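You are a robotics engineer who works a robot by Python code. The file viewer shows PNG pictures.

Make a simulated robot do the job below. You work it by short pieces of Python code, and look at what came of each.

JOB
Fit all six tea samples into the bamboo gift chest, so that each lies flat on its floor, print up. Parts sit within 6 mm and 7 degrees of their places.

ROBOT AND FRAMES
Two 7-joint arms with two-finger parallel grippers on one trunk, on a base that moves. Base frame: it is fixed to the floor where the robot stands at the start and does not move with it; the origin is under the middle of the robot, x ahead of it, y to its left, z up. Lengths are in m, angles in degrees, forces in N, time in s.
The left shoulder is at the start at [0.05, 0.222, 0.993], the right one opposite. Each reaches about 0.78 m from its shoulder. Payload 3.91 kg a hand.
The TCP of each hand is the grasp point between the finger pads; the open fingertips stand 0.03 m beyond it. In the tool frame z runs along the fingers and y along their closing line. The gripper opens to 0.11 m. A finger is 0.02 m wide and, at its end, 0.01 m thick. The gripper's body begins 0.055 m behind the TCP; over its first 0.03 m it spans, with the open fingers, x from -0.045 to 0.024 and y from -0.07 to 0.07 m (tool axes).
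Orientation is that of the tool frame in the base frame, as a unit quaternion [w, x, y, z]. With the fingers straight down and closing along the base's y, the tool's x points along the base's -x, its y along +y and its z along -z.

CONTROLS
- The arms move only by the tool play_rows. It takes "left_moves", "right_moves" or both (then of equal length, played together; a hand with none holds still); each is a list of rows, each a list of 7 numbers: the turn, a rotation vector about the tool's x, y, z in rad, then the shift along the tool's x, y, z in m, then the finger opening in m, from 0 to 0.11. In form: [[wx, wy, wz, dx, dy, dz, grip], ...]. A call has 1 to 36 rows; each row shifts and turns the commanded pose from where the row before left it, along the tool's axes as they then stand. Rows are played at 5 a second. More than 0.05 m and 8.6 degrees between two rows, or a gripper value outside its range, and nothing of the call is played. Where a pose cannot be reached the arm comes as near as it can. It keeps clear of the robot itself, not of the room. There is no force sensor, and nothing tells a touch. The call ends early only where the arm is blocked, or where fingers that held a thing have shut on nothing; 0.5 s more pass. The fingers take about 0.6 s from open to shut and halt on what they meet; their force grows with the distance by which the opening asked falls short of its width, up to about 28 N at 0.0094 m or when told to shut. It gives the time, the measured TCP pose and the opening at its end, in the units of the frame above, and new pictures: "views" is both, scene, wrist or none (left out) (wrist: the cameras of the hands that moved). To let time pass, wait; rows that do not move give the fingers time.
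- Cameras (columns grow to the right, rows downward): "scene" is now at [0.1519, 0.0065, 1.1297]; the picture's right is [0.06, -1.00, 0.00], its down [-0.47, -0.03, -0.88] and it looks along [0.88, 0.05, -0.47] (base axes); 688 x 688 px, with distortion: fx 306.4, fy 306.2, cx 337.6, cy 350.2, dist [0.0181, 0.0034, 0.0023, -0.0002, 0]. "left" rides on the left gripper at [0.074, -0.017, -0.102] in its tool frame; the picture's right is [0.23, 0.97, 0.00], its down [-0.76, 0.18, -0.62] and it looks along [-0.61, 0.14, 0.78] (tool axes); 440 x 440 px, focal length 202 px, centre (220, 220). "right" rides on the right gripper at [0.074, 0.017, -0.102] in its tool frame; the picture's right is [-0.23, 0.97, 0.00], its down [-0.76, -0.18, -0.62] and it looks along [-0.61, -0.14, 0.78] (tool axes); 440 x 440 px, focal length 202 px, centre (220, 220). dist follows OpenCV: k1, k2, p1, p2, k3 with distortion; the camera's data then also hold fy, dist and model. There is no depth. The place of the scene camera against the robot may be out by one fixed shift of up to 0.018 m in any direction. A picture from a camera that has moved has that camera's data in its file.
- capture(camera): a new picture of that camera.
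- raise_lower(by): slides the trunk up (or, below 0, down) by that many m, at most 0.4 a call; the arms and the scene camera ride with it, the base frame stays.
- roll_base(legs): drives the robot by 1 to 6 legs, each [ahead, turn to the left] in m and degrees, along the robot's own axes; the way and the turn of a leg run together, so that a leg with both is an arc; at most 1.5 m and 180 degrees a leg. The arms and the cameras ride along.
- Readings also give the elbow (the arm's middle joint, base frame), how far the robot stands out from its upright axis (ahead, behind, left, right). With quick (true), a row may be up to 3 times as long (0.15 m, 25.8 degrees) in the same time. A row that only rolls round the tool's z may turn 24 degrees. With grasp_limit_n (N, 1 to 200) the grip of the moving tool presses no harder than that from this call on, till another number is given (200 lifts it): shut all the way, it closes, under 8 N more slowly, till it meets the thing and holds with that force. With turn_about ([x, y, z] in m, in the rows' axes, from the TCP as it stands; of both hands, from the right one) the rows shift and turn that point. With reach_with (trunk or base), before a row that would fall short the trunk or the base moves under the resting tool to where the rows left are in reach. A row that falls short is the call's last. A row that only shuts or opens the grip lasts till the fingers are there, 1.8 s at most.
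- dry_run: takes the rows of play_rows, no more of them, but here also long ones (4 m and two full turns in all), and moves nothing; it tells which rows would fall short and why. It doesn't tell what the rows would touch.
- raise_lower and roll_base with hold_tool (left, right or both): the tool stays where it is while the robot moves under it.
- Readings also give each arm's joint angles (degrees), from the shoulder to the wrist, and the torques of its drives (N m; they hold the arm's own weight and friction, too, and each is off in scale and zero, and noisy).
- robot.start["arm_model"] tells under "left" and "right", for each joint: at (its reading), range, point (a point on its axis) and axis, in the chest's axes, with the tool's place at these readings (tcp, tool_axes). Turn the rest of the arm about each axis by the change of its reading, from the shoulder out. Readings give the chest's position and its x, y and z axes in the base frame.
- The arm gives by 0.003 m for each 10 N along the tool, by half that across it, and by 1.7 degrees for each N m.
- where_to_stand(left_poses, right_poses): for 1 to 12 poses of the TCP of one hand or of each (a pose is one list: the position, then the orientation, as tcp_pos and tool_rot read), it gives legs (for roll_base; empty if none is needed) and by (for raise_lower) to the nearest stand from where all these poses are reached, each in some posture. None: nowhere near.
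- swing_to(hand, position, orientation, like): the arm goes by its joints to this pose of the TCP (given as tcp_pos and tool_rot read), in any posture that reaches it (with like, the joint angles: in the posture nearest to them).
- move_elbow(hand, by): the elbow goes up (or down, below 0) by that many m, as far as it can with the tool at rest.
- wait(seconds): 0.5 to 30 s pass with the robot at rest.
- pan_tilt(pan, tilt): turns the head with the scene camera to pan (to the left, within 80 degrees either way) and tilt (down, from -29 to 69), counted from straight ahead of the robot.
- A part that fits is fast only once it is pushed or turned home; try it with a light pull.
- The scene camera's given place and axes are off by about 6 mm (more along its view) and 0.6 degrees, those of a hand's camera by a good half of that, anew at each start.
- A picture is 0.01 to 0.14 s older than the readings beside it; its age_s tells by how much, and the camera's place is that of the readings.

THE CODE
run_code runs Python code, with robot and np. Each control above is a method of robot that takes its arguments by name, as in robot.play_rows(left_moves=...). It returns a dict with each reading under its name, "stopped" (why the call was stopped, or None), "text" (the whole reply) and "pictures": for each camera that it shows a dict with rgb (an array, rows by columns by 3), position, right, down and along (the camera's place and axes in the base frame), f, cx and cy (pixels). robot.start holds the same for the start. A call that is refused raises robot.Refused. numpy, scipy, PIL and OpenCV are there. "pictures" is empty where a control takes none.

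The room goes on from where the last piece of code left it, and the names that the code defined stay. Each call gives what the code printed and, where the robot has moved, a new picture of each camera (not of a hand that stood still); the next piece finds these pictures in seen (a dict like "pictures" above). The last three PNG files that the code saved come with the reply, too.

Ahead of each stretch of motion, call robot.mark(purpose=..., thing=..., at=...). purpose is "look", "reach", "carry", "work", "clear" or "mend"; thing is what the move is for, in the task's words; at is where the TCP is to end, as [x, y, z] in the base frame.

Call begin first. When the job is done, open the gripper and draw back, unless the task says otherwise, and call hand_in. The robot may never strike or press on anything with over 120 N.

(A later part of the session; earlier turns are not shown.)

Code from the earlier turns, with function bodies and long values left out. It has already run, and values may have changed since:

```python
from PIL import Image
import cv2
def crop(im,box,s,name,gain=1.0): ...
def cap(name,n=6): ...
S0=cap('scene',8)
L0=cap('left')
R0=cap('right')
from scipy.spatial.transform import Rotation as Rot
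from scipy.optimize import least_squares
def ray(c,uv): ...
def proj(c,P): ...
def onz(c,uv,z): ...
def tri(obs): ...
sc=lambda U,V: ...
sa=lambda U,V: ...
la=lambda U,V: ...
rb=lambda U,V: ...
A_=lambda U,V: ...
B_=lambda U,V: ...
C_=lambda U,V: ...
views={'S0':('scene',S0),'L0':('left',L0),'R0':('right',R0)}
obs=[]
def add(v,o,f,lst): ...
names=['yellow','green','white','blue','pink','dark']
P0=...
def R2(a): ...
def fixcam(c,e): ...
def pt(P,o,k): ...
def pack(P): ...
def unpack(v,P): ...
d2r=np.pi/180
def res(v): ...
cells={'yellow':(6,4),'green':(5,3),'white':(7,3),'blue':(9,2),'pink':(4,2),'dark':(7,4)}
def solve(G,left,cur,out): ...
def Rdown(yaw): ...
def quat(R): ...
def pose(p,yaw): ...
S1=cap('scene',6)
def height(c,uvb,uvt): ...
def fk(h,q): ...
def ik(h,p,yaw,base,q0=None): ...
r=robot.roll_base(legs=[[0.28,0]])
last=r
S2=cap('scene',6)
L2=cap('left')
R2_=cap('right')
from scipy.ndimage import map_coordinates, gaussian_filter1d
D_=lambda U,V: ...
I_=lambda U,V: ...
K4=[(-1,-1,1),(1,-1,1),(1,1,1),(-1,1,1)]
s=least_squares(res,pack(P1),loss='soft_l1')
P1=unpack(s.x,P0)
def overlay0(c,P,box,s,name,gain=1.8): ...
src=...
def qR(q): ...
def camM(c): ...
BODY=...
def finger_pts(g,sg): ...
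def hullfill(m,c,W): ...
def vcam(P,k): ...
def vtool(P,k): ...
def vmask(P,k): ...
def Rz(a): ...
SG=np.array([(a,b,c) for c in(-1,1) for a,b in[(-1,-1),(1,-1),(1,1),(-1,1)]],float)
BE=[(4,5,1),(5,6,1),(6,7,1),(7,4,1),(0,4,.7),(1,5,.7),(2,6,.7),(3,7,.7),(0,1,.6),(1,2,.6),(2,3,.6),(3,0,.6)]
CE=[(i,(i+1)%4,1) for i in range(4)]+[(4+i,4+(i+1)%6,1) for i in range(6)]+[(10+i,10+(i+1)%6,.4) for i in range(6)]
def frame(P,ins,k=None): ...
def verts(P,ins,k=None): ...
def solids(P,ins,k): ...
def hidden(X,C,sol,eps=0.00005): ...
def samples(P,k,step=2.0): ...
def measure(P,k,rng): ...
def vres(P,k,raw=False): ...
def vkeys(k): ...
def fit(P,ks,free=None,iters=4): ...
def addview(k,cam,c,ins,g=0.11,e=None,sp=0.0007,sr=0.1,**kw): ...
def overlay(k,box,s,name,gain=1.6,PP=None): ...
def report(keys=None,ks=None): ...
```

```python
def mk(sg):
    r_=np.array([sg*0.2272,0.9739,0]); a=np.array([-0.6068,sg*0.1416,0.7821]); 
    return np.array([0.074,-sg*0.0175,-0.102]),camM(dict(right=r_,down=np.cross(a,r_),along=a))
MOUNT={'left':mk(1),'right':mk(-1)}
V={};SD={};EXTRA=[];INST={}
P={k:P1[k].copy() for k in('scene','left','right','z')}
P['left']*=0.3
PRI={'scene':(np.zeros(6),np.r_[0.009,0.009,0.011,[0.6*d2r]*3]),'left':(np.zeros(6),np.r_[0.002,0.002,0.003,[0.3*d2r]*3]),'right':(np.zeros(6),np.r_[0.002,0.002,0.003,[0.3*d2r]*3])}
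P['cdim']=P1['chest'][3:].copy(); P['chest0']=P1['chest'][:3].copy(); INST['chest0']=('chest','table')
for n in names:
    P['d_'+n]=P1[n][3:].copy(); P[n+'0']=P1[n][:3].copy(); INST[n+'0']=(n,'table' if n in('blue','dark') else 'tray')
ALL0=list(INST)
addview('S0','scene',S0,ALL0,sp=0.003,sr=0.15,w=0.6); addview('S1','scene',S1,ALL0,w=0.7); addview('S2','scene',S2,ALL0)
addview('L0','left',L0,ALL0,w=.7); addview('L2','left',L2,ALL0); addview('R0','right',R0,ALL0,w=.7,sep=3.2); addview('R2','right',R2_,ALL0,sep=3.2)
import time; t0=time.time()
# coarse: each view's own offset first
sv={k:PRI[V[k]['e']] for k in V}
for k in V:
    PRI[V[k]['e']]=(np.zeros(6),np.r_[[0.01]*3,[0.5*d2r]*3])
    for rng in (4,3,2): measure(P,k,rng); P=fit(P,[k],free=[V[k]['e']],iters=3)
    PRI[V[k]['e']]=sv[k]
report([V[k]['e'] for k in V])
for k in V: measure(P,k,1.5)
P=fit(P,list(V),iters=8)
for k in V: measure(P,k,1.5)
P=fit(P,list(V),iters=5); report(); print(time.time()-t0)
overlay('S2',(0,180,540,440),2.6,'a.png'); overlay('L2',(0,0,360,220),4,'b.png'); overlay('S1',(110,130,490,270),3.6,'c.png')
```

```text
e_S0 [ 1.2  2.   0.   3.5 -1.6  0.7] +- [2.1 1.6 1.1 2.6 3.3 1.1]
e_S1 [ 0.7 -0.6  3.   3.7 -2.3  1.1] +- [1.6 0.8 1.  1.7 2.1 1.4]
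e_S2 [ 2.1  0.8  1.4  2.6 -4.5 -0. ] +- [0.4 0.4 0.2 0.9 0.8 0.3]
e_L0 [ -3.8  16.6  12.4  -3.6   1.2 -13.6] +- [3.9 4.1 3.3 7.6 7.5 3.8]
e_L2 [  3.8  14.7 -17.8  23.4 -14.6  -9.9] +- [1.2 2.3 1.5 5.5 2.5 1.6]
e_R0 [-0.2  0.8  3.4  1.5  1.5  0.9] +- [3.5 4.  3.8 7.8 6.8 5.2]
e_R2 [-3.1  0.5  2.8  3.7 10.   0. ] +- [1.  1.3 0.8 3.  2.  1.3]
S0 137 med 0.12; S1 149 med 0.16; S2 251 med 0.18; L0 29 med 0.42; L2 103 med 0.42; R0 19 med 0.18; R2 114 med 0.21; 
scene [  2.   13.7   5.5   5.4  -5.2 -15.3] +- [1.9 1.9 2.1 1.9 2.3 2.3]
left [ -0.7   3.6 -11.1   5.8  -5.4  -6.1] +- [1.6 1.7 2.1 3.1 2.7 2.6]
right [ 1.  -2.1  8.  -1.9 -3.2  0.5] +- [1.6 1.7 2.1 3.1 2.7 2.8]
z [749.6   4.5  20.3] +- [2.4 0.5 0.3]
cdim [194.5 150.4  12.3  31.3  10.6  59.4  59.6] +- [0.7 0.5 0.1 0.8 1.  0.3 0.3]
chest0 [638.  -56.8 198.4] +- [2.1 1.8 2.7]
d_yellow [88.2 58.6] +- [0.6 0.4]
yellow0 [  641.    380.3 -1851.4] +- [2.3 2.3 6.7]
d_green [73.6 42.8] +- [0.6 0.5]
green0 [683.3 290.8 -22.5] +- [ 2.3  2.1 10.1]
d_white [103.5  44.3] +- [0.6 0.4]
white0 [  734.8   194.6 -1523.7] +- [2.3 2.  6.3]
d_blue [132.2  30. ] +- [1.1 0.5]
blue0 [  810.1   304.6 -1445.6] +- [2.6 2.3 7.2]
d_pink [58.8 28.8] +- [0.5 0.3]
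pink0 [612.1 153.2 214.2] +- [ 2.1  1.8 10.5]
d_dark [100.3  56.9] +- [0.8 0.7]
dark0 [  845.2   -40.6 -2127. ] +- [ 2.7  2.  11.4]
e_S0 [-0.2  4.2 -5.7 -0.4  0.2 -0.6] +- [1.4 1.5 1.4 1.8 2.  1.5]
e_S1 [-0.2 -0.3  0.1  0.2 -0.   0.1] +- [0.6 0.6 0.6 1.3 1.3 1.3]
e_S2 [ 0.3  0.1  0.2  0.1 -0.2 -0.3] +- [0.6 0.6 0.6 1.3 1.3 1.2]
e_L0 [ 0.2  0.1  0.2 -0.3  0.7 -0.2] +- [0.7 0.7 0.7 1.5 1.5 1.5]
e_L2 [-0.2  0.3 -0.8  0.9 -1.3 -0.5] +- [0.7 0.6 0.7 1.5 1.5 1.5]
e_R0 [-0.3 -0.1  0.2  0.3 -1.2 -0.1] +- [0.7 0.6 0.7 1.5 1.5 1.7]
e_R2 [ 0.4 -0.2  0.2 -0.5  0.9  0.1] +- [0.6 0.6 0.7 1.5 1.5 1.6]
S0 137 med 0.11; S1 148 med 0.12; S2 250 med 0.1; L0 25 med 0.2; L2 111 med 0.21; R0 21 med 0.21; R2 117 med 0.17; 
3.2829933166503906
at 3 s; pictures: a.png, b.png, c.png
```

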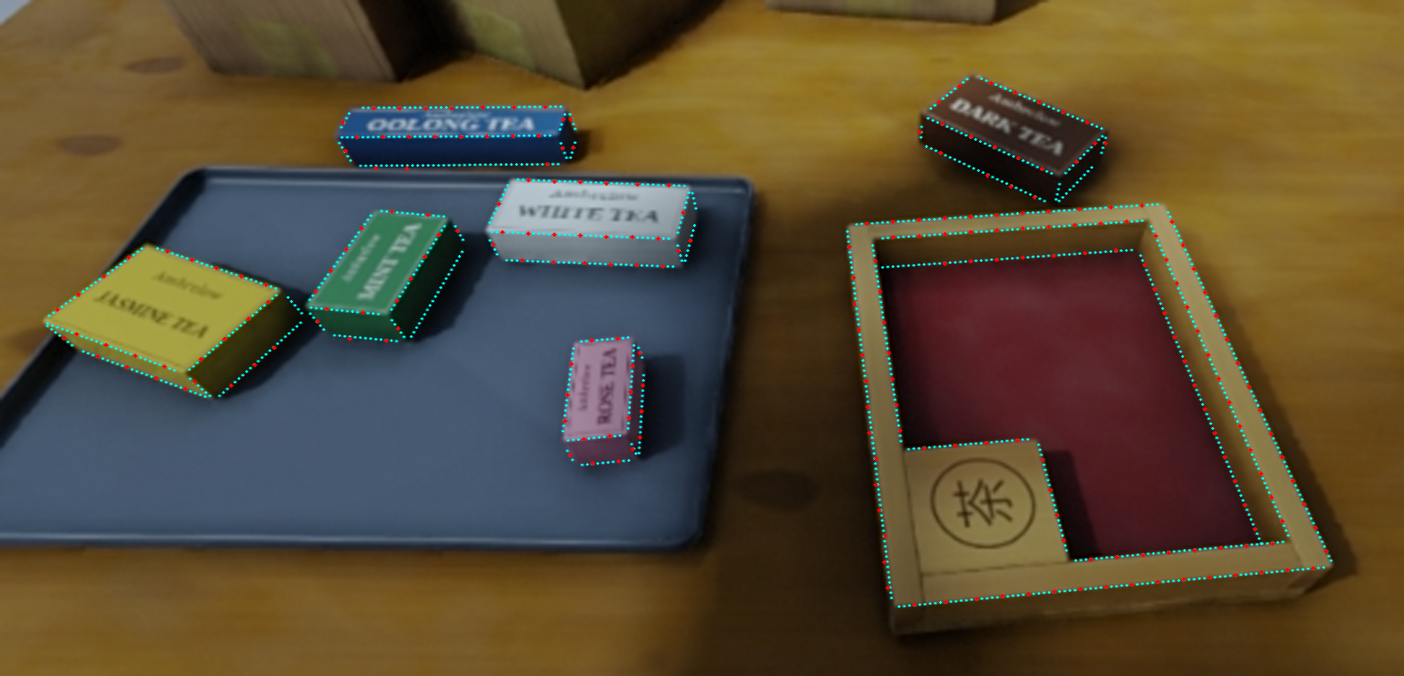

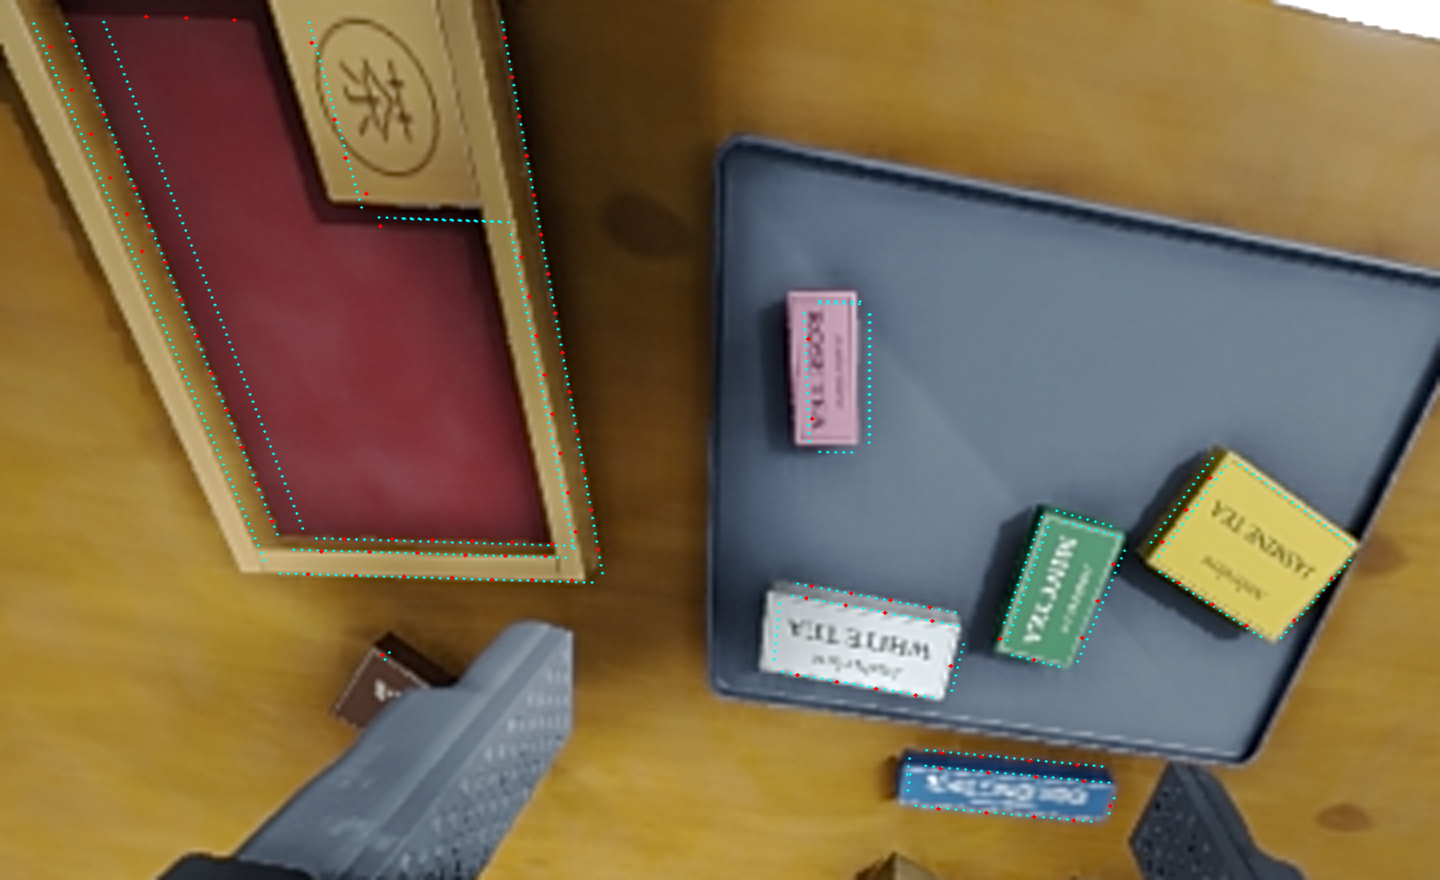

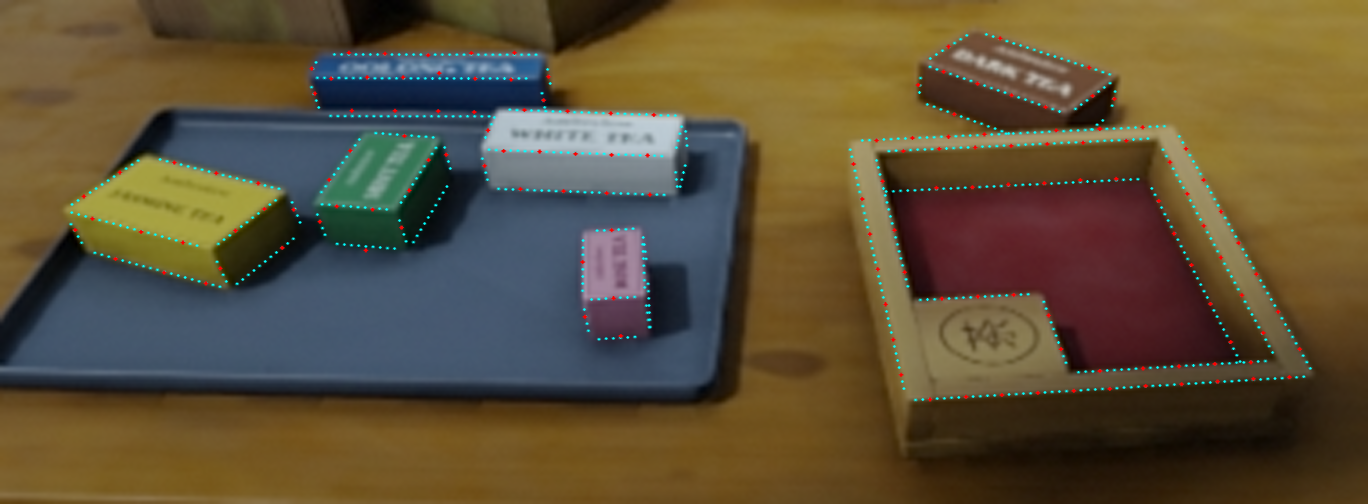

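```python
def align(k,pts,key=None,sg=None):
    key=key or V[k]['e']; x0=P[key].copy(); sg=np.r_[[0.01]*3,[1*d2r]*3] if sg is None else np.array(sg)
    def f(x):
        Q=dict(P); Q[key]=x; c=vcam(Q,k)
        return np.r_[np.concatenate([proj(c,verts(Q,i,k)[j])[0]-uv for i,j,uv in pts])/0.5,(x-x0)/sg]
    s=least_squares(f,x0); P[key]=s.x; print('align',k,np.round(s.x*1000,1),np.round(s.fun[:2*len(pts)]*.5,1))
P['left']=np.zeros(6)
align('L2',[(i,j,np.array(uv)/4) for i,j,uv in [('chest0',2,(585,581)),('chest0',1,(243,572)),('chest0',8,(329,200)),('pink0',4,(788,291)),('pink0',7,(856,291)),('yellow0',5,(1233,452)),('yellow0',4,(1360,543)),('yellow0',7,(1275,642)),('yellow0',6,(1149,559)),('white0',6,(760,669)),('white0',7,(944,699))]])
vi=lambda k:[(-1,-1),(1,-1),(1,1),(-1,1)].index(k[:2])+4*k[2]
align('L0',[(o+'0',vi(k),uv) for vw,o,k,uv in obs if vw=='L0' and o!='chest']+[('chest0',0,la(73,80))])
def refit(ks=None,n=2,rng=1.5,free=None):
    global P
    ks=list(V) if ks is None else ks
    for i in range(n):
        for k in ks: measure(P,k,rng)
        P=fit(P,ks,free=free,iters=6)
refit(n=3); report()
overlay('R2',(180,10,440,230),5,'a.png'); overlay('L2',(0,0,360,220),4,'b.png'); overlay('L0',(30,150,300,260),5,'c.png')
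```

```text
align L2 [ 2.1 -3.2 -2.2 -4.5 -3.9 -1.5] [ 0.4 -0.1 -0.3 -0.   0.1  0.2  0.1 -0.2  0.1 -0.1 -0.4 -0.6  0.4  0.2 -0.1 -0.1 -0.1  0.6  0.3  0.1 -0.4  0.1]
align L0 [ 1.3  3.7 -1.2  5.6 -3.5  0.5] [-0.4  0.3 -0.1 -0.1  0.4 -0.5 -0.3  0.3 -0.4 -0.1  0.1 -0.  -0.2  0.3  0.5 -0.3  0.2  0.1  0.4 -0.   0.4  0.3  0.2  0.  -0.   0.2 -0.1 -0.1 -0.2 -0.1 -0.1
  0.  -0.2 -0.1]
scene [  3.4  12.4   1.2   6.4  -6.  -14.7] +- [1.8 1.8 2.1 1.9 2.2 2.2]
left [ 0.9  2.1 -5.4  1.2 -3.1 -0.2] +- [1.6 1.6 2.1 2.7 2.4 2.5]
right [-0.5 -0.3  4.3 -2.6 -2.8  1.3] +- [1.6 1.6 2.1 3.  2.6 2.7]
z [755.    3.6  20.3] +- [2.3 0.5 0.3]
cdim [194.8 150.4  12.3  30.2   9.5  59.3  59.6] +- [0.7 0.5 0.1 0.7 0.9 0.3 0.3]
chest0 [637.4 -58.  197.2] +- [2.  1.7 2.6]
d_yellow [88.7 58.9] +- [0.6 0.4]
yellow0 [  640.8   379.9 -1852.4] +- [2.2 2.2 6.1]
d_green [73.8 43. ] +- [0.6 0.4]
green0 [682.9 290.2 -22.9] +- [2.2 2.  9.8]
d_white [103.8  44.2] +- [0.6 0.4]
white0 [  734.3   193.7 -1525.5] +- [2.2 1.9 6.1]
d_blue [132.8  29.8] +- [1.  0.4]
blue0 [  808.7   303.5 -1446.7] +- [2.5 2.2 6.6]
d_pink [58.8 28.9] +- [0.5 0.3]
pink0 [611.4 152.1 215.4] +- [ 2.   1.7 10.2]
d_dark [100.1  56.7] +- [0.8 0.7]
dark0 [  843.3   -41.7 -2130. ] +- [ 2.6  1.9 11. ]
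e_S0 [-0.1  2.8 -4.7 -0.1  0.3 -0.5] +- [1.4 1.5 1.4 1.8 2.  1.5]
e_S1 [-0.2 -0.1  0.1  0.2  0.  -0.1] +- [0.6 0.6 0.6 1.3 1.3 1.3]
e_S2 [ 0.3 -0.   0.1 -0.  -0.3 -0.1] +- [0.6 0.6 0.6 1.3 1.3 1.2]
e_L0 [-0.1  0.4  0.1 -1.4 -0.2 -0.1] +- [0.7 0.6 0.7 1.5 1.5 1.5]
e_L2 [ 0.2 -0.1 -0.4  1.5 -0.2  0.1] +- [0.6 0.6 0.6 1.5 1.5 1.5]
e_R0 [-0.3 -0.1  0.2  0.3 -1.3 -0.1] +- [0.7 0.6 0.7 1.5 1.5 1.7]
e_R2 [ 0.2  0.   0.  -0.5  0.9  0.2] +- [0.6 0.6 0.7 1.5 1.5 1.6]
S0 138 med 0.1; S1 148 med 0.11; S2 253 med 0.09; L0 26 med 0.09; L2 137 med 0.06; R0 19 med 0.18; R2 116 med 0.18;
at 3 s; pictures: a.png, b.png, c.png
```

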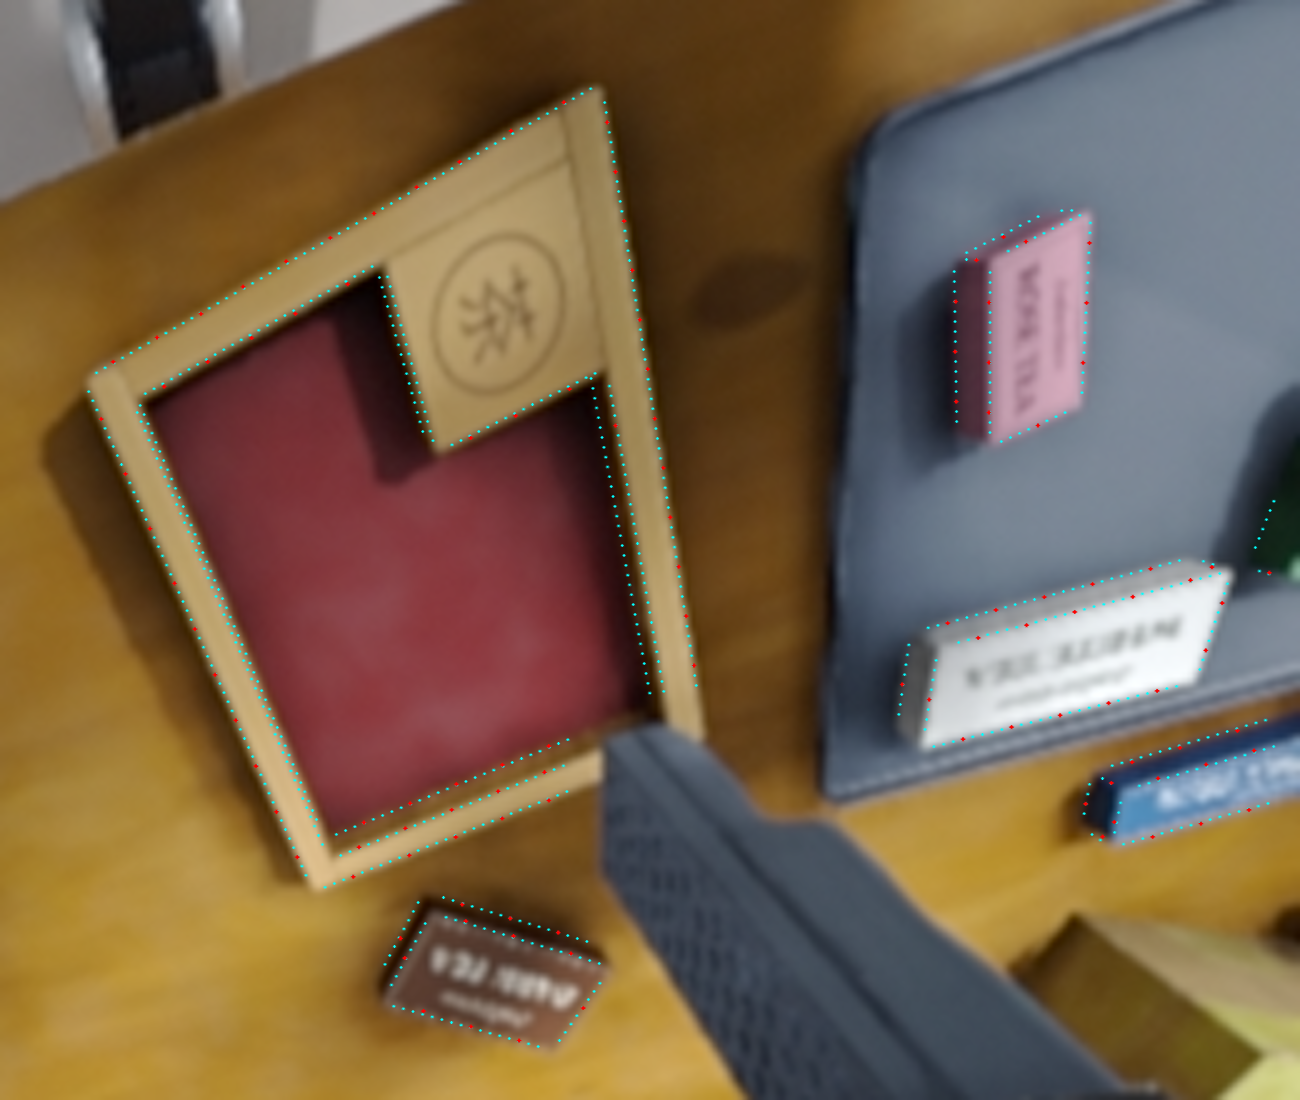

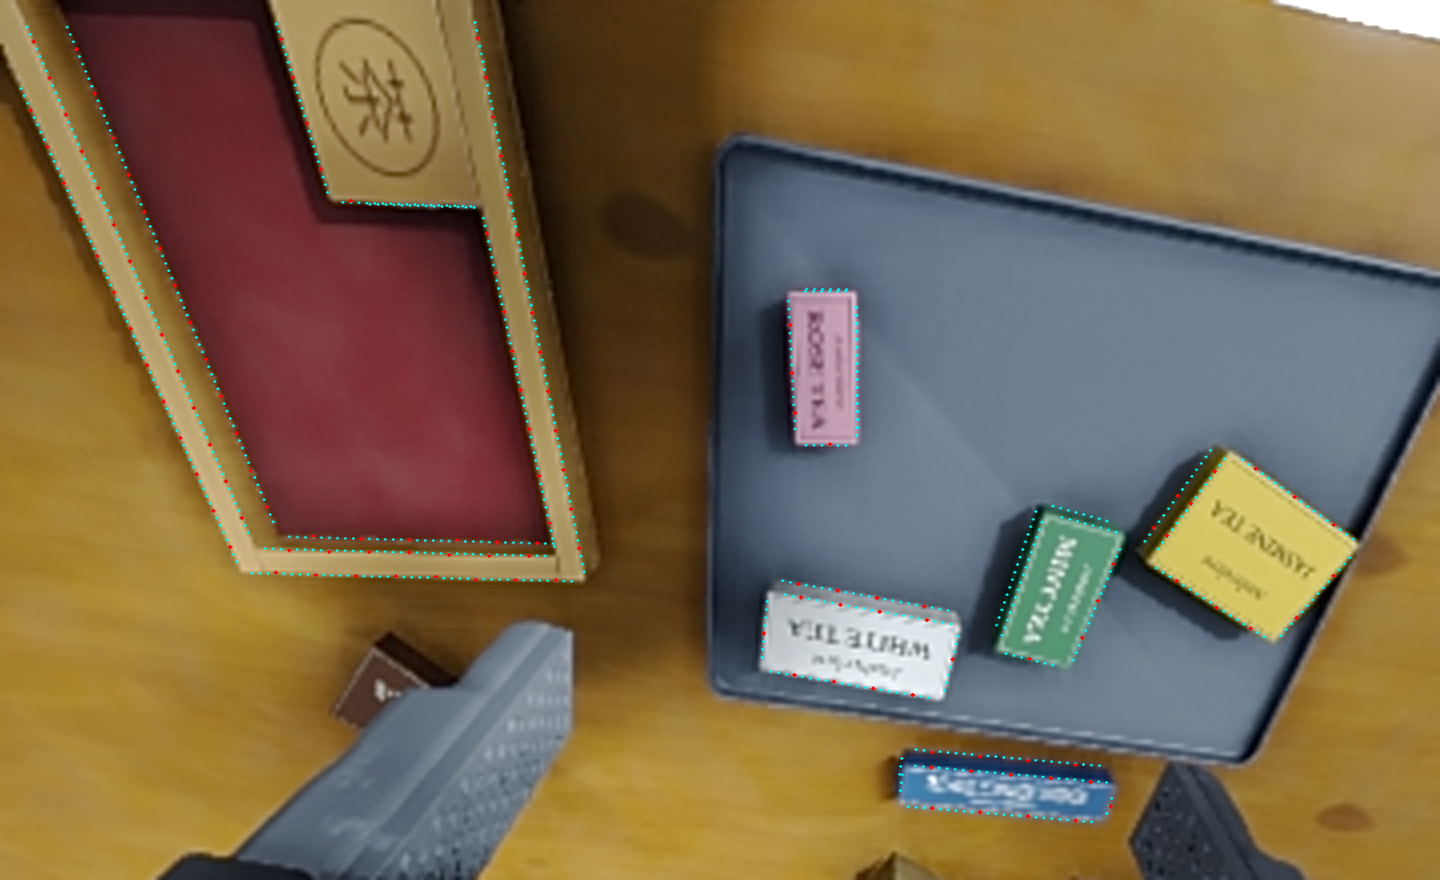

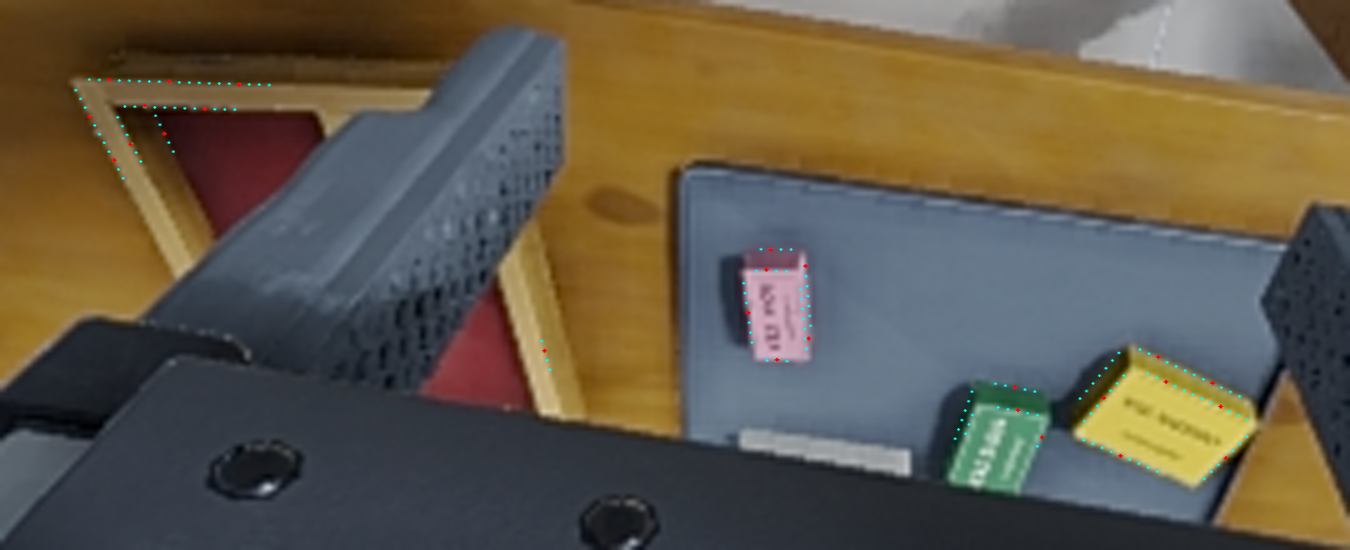

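```python
def toolcam(P,h):
    t,M=MOUNT[h]; return fixcam(dict(position=t,right=M[:,0],down=M[:,1],along=M[:,2],f=202.1,cx=220.,cy=220.),P[h])
def tips(h,c,g,s=10,R=30,gain=2.0):
    tc=toolcam(P,h); out=[]
    for sg in(-1,1):
        pts=np.array([(0.01,sg*g/2,0.0),(0.01,sg*g/2,0.03),(-0.01,sg*g/2,0.03),(-0.01,sg*g/2,0),(0.01,sg*(g/2+0.01),0.03)])
        uv=proj(tc,pts); x0,y0=(uv[1:3].mean(0)-R).astype(int); y0+=8
        im=cv2.resize(c['rgb'][y0:y0+2*R,x0:x0+2*R].astype(np.float32),None,fx=s,fy=s,interpolation=cv2.INTER_CUBIC)
        im=np.ascontiguousarray((255*(np.clip(im*gain,0,255)/255)**0.8).astype(np.uint8))
        for u in uv: cv2.circle(im,tuple(int(a) for a in np.round((u-[x0,y0])*s)),3,(255,0,0),-1)
        out.append(im); print(h,sg,'origin',x0,y0,np.round(uv,1).tolist())
    return np.hstack(out)
Image.fromarray(np.vstack([tips('left',L2,0.11),tips('right',R0,0.11,gain=1.6)])).save('a.png')
crop(S0['rgb'],(0,120,220,300),6,'b.png',3.0); crop(S0['rgb'],(460,160,560,300),7,'c.png',3.0)
```

```text
left -1 origin 116 150 [[132.4, 180.1], [147.0, 160.2], [146.8, 184.8], [133.5, 207.3], [132.3, 157.1]]
left 1 origin 256 179 [[303.8, 214.2], [291.4, 191.1], [280.9, 211.3], [290.6, 235.7], [303.2, 193.6]]
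right -1 origin 120 180 [[130.5, 216.9], [144.7, 191.8], [156.2, 213.1], [145.2, 239.6], [132.2, 194.5]]
right 1 origin 269 149 [[316.2, 180.0], [299.3, 158.4], [299.0, 184.9], [314.2, 209.4], [315.2, 155.0]]
at 3 s; pictures: a.png, b.png, c.png
```

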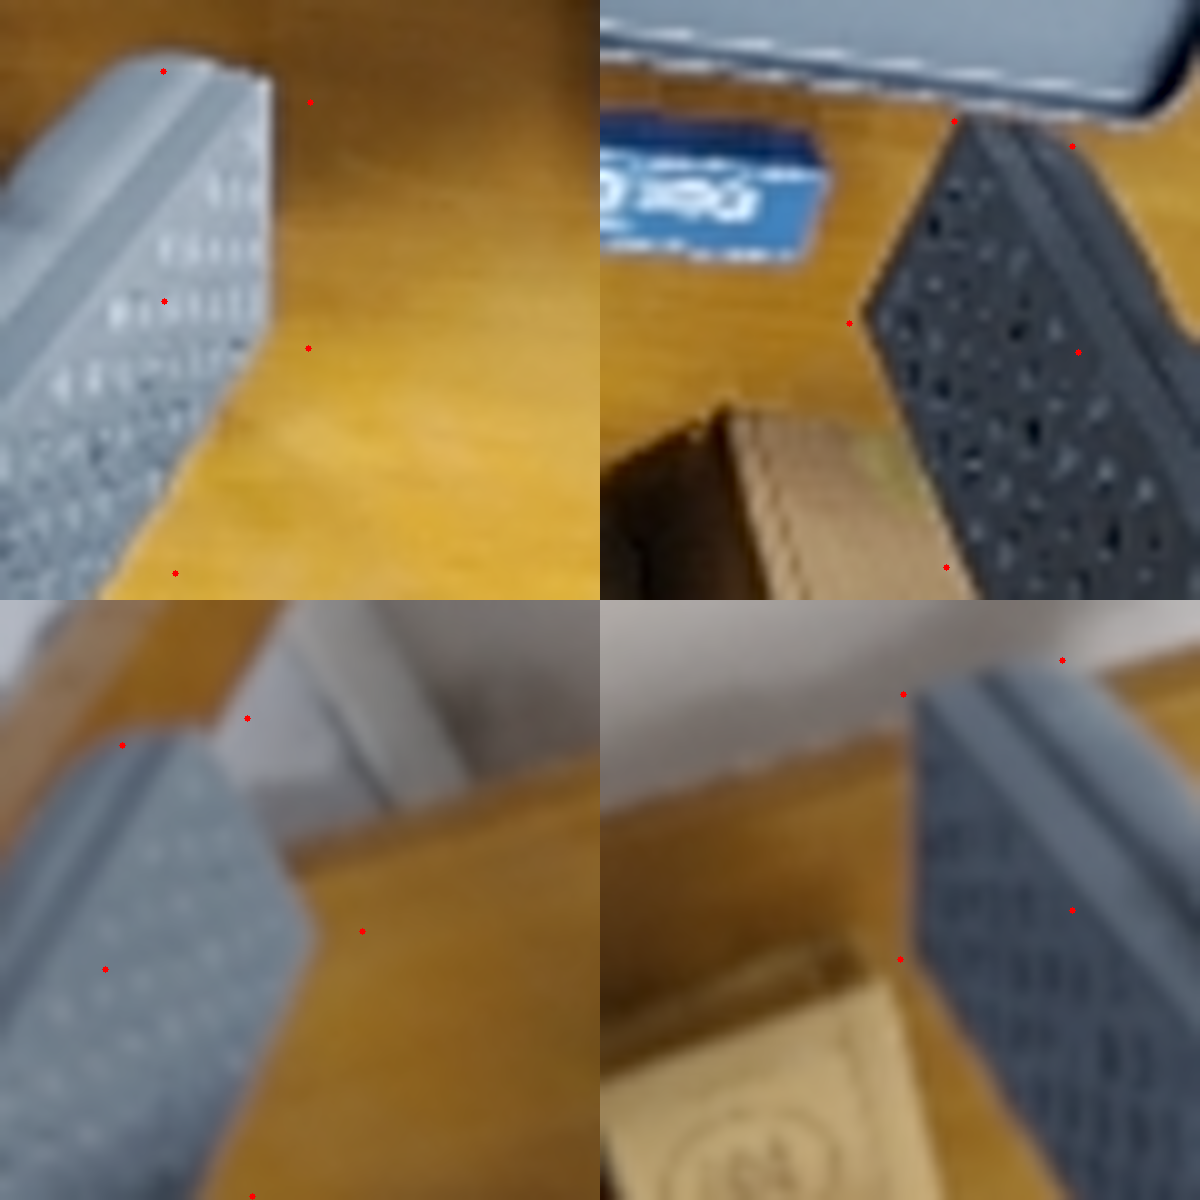

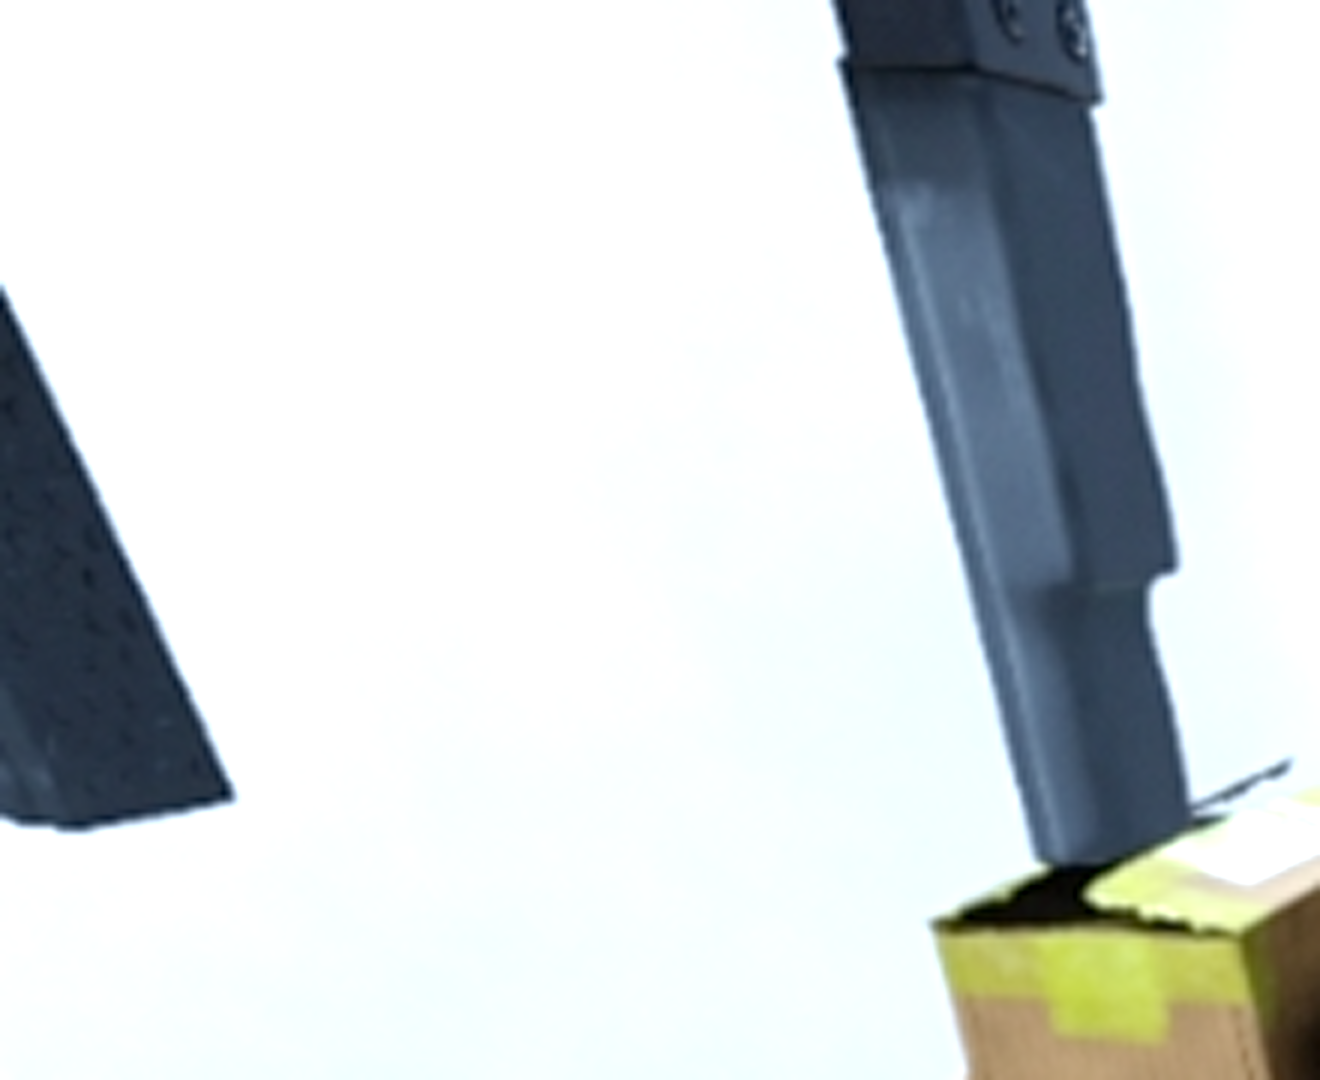

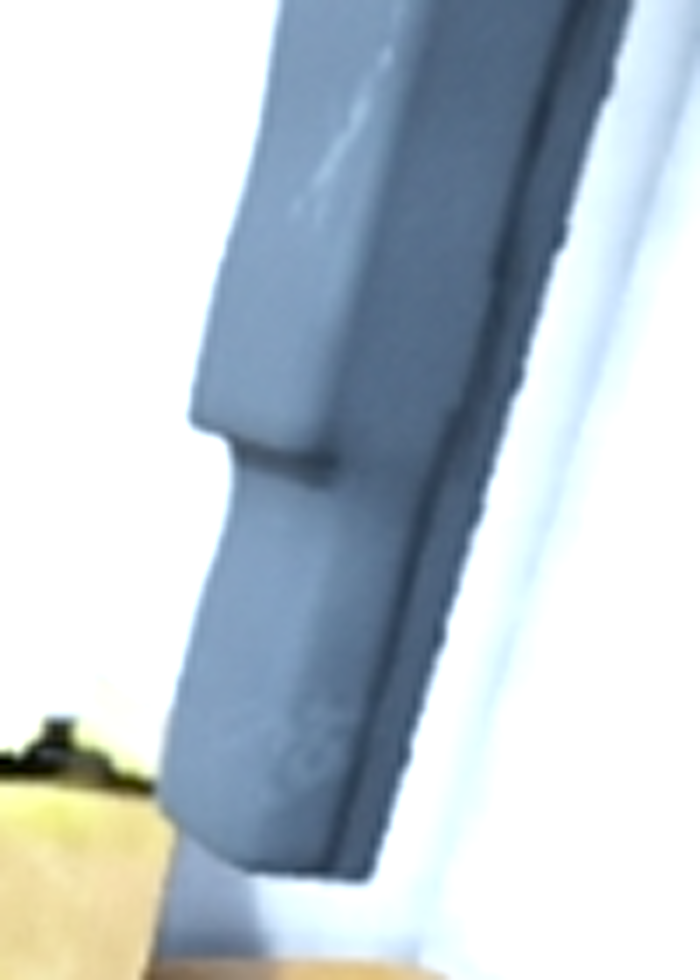

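```python
P['tip']=np.array([0.03,0.01,0.0,0.0]); PRI['tip']=(P['tip'].copy(),np.array([0.002,0.001,0.0005,0.0015]))
TIPOBS=[('left',.11,-1,1,(143.3,158.0)),('left',.11,-1,-1,(143.2,183.0)),('left',.11,1,1,(292.3,190.2)),('left',.11,1,-1,(282.3,210.5)),
 ('right',.11,-1,1,(140.7,193.0)),('right',.11,-1,-1,(151.9,213.5)),('right',.11,1,1,(300.3,158.5)),('right',.11,1,-1,(300.2,184.8))]
def tippt(P,g,sg,sx): z,w,x0,dg=P['tip']; return np.array([x0+sx*w,sg*(g+dg)/2,z])
def tipres(P):
    tc={h:toolcam(P,h) for h in('left','right')}
    return np.concatenate([(proj(tc[h],tippt(P,g,sg,sx))[0]-uv)/0.4 for h,g,sg,sx,uv in TIPOBS])
EXTRA[:]=[(tipres,{'tip','left','right'})]
def vkeys(k):
    v=V[k]; s={v['cam'],v['e'],'z','cdim','tip','grid'}
    for i in v['M']: s|={i,'d_'+INST[i][0]}
    return s
# fingertips seen by the scene camera: (scene view, hand view, sg, sx, uv)
STIP=[('S0','L0',1,-1,(39.3,253.2)),('S0','L0',1,1,(12.5,258.2)),('S0','L0',-1,1,(172.8,263.7)),('S0','R0',1,1,(513.0,285.9))]
def stipres(P):
    r=[]
    for sv,hv,sg,sx,uv in STIP:
        p,R=vtool(P,hv); r.append((proj(vcam(P,sv),p+R@tippt(P,V[hv]['g'],sg,sx))[0]-uv)/(1.0 if sv=='S0' else 0.5))
    return np.concatenate(r)
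EXTRA.append((stipres,{'tip','scene','e_S0','e_L0','e_R0'}))
P['grid']=np.array([0.01485,0.0006])
def gridres(P): return np.concatenate([(P['d_'+n]-(np.array(cells[n])*P['grid'][0]-P['grid'][1]))/0.0002 for n in names])
EXTRA.append((gridres,{'grid'}|{'d_'+n for n in names}))
refit(n=2); report([k for k in P if not k.startswith('e_')]+['e_S0']); print(tipres(P)*.4, stipres(P))
c1,c2=vcam(P,'S1'),vcam(P,'S2')
for n,a,b in [('box1 top',(178,39),(90,92)),('box1 bot',(208,142),(153,210)),('box2 top',(252,76),(197,140)),('box2 bot',(265,143),(225,213)),('box2 topleft',(201,64),(137,120))]:
    print(n,tri([(c1,a),(c2,b)]))
crop(S2['rgb'],(0,0,320,260),4,'a.png',2.0)
```

```text
scene [  1.8  12.2   3.1   6.3  -5.  -15.1] +- [1.  1.2 1.4 1.8 1.8 1.8]
left [ 1.5  3.5 -3.2  2.7 -2.3 -0.1] +- [0.4 0.9 1.2 2.4 2.  1.7]
right [ 0.7 -0.5  6.5 -2.6 -2.   0.6] +- [0.4 0.9 1.2 2.5 2.1 1.7]
z [752.6   4.   20.3] +- [1.9 0.5 0.3]
cdim [195.1 150.6  12.3  30.8  10.   59.4  59.6] +- [0.6 0.4 0.1 0.7 0.9 0.3 0.3]
chest0 [639.  -56.8 197.6] +- [1.2 0.7 1.9]
d_yellow [88.6 58.9] +- [0.4 0.3]
yellow0 [  642.3   381.6 -1852.1] +- [1.3 1.2 5.9]
d_green [73.7 43.8] +- [0.3 0.3]
green0 [684.5 291.7 -25.8] +- [ 1.3  1.  10.6]
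d_white [103.5  44. ] +- [0.4 0.2]
white0 [  736.    195.3 -1524.9] +- [1.4 0.9 5.8]
d_blue [133.1  29.2] +- [0.6 0.3]
blue0 [  810.8   305.5 -1446.6] +- [1.7 1.3 6.4]
d_pink [58.8 29. ] +- [0.3 0.2]
pink0 [612.9 153.7 215.4] +- [ 1.2  0.7 10.1]
d_dark [103.3  58.7] +- [0.5 0.3]
dark0 [  846.3   -39.7 -2129.4] +- [ 1.8  1.  13.2]
tip [28.9  9.7  0.1  1.5] +- [1.3 0.1 0.5 0.6]
grid [14.9  0.6] +- [0.1 0.4]
e_S0 [-1.2  3.9 -5.3  0.2  1.3 -0.9] +- [1.  1.1 1.1 1.7 1.7 1.4]
S0 137 med 0.1; S1 150 med 0.12; S2 251 med 0.1; L0 24 med 0.1; L2 137 med 0.06; R0 19 med 0.16; R2 117 med 0.19; 
[-0.1631  0.2703  0.0492 -0.1848  0.2197  0.1555 -0.1848 -0.1368 -0.1378 -0.1541  0.3164  0.3056  0.0547 -0.0323 -0.2066 -0.1172] [-0.0691 -0.0062 -0.008   0.0997 -0.498   0.1227 -0.0928  0.1539]
box1 top (array([0.8716, 0.3727, 0.9214]), [array([-0.5, -0.8]), array([0.8, 1. ])])
box1 bot (array([0.8841, 0.3833, 0.7522]), [array([-0.1, -0.1]), array([0.1, 0.1])])
box2 top (array([0.8599, 0.2438, 0.8791]), [array([-0.3, -0.4]), array([0.5, 0.5])])
box2 bot (array([0.8775, 0.2467, 0.7599]), [array([-0.2, -0.2]), array([0.2, 0.2])])
box2 topleft (array([0.9348, 0.37  , 0.8724]), [array([0.4, 0.7]), array([-0.7, -0.8])])
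at 3 s; pictures: a.png
```

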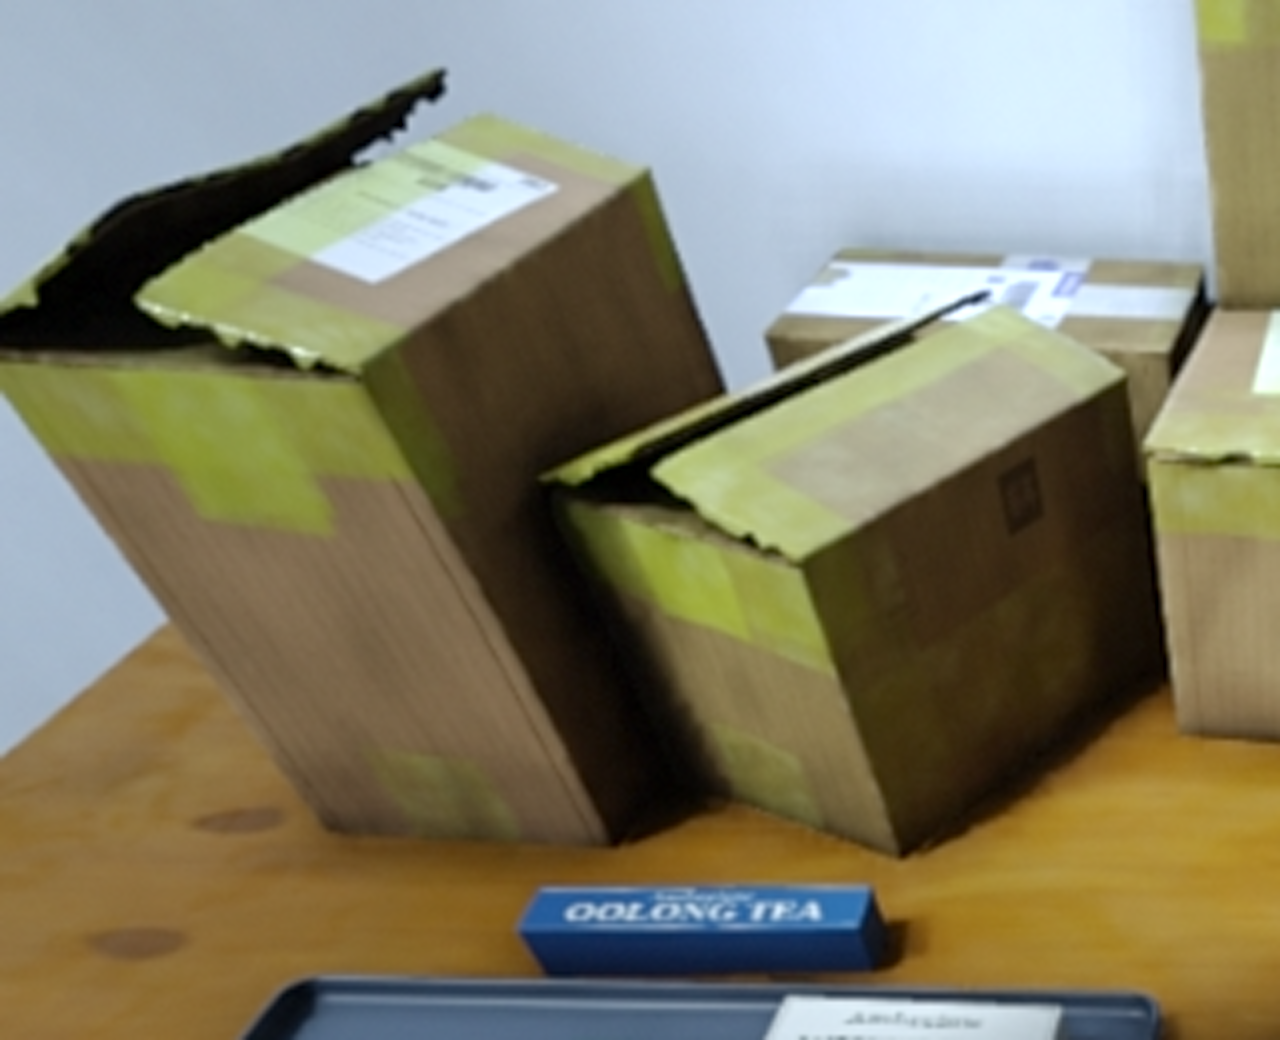

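```python
c0=vcam(P,'S0')
def drawpts(c,box,s,polys,gain=2.5):
    x0,y0,x1,y1=box
    im=cv2.resize(c['rgb'][y0:y1,x0:x1].astype(np.float32),None,fx=s,fy=s,interpolation=cv2.INTER_CUBIC)
    im=np.ascontiguousarray((255*(np.clip(im*gain,0,255)/255)**0.7).astype(np.uint8))
    for pl,col in polys:
        uv=(proj(c,np.array(pl))-[x0,y0])*s-0.5
        cv2.polylines(im,[np.round(uv*16).astype(np.int32)],True,col,1,cv2.LINE_AA,4)
    return im
ims=[]
for hv,box in (('L0',(0,0,220,150)),('R0',(468,0,688,150))):
    p,R=vtool(P,hv); pl=[]
    for (xa,xb,y),col in [((-.045,.024,.07),(255,0,0)),((-.024,.024,.055),(0,255,0))]:
        pl.append((np.array([(xa,-y,-.055),(xb,-y,-.055),(xb,y,-.055),(xa,y,-.055)])@R.T+p,col))
    ims.append(drawpts(c0,box,4.5,pl))
Image.fromarray(np.vstack(ims)).save('a.png')
crop(S1['rgb'],(160,20,320,160),8,'b.png',2.0)
crop(L2['rgb'],(180,180,320,280),8,'c.png',1.8)
```

```text
at 3 s; pictures: a.png, b.png, c.png
```

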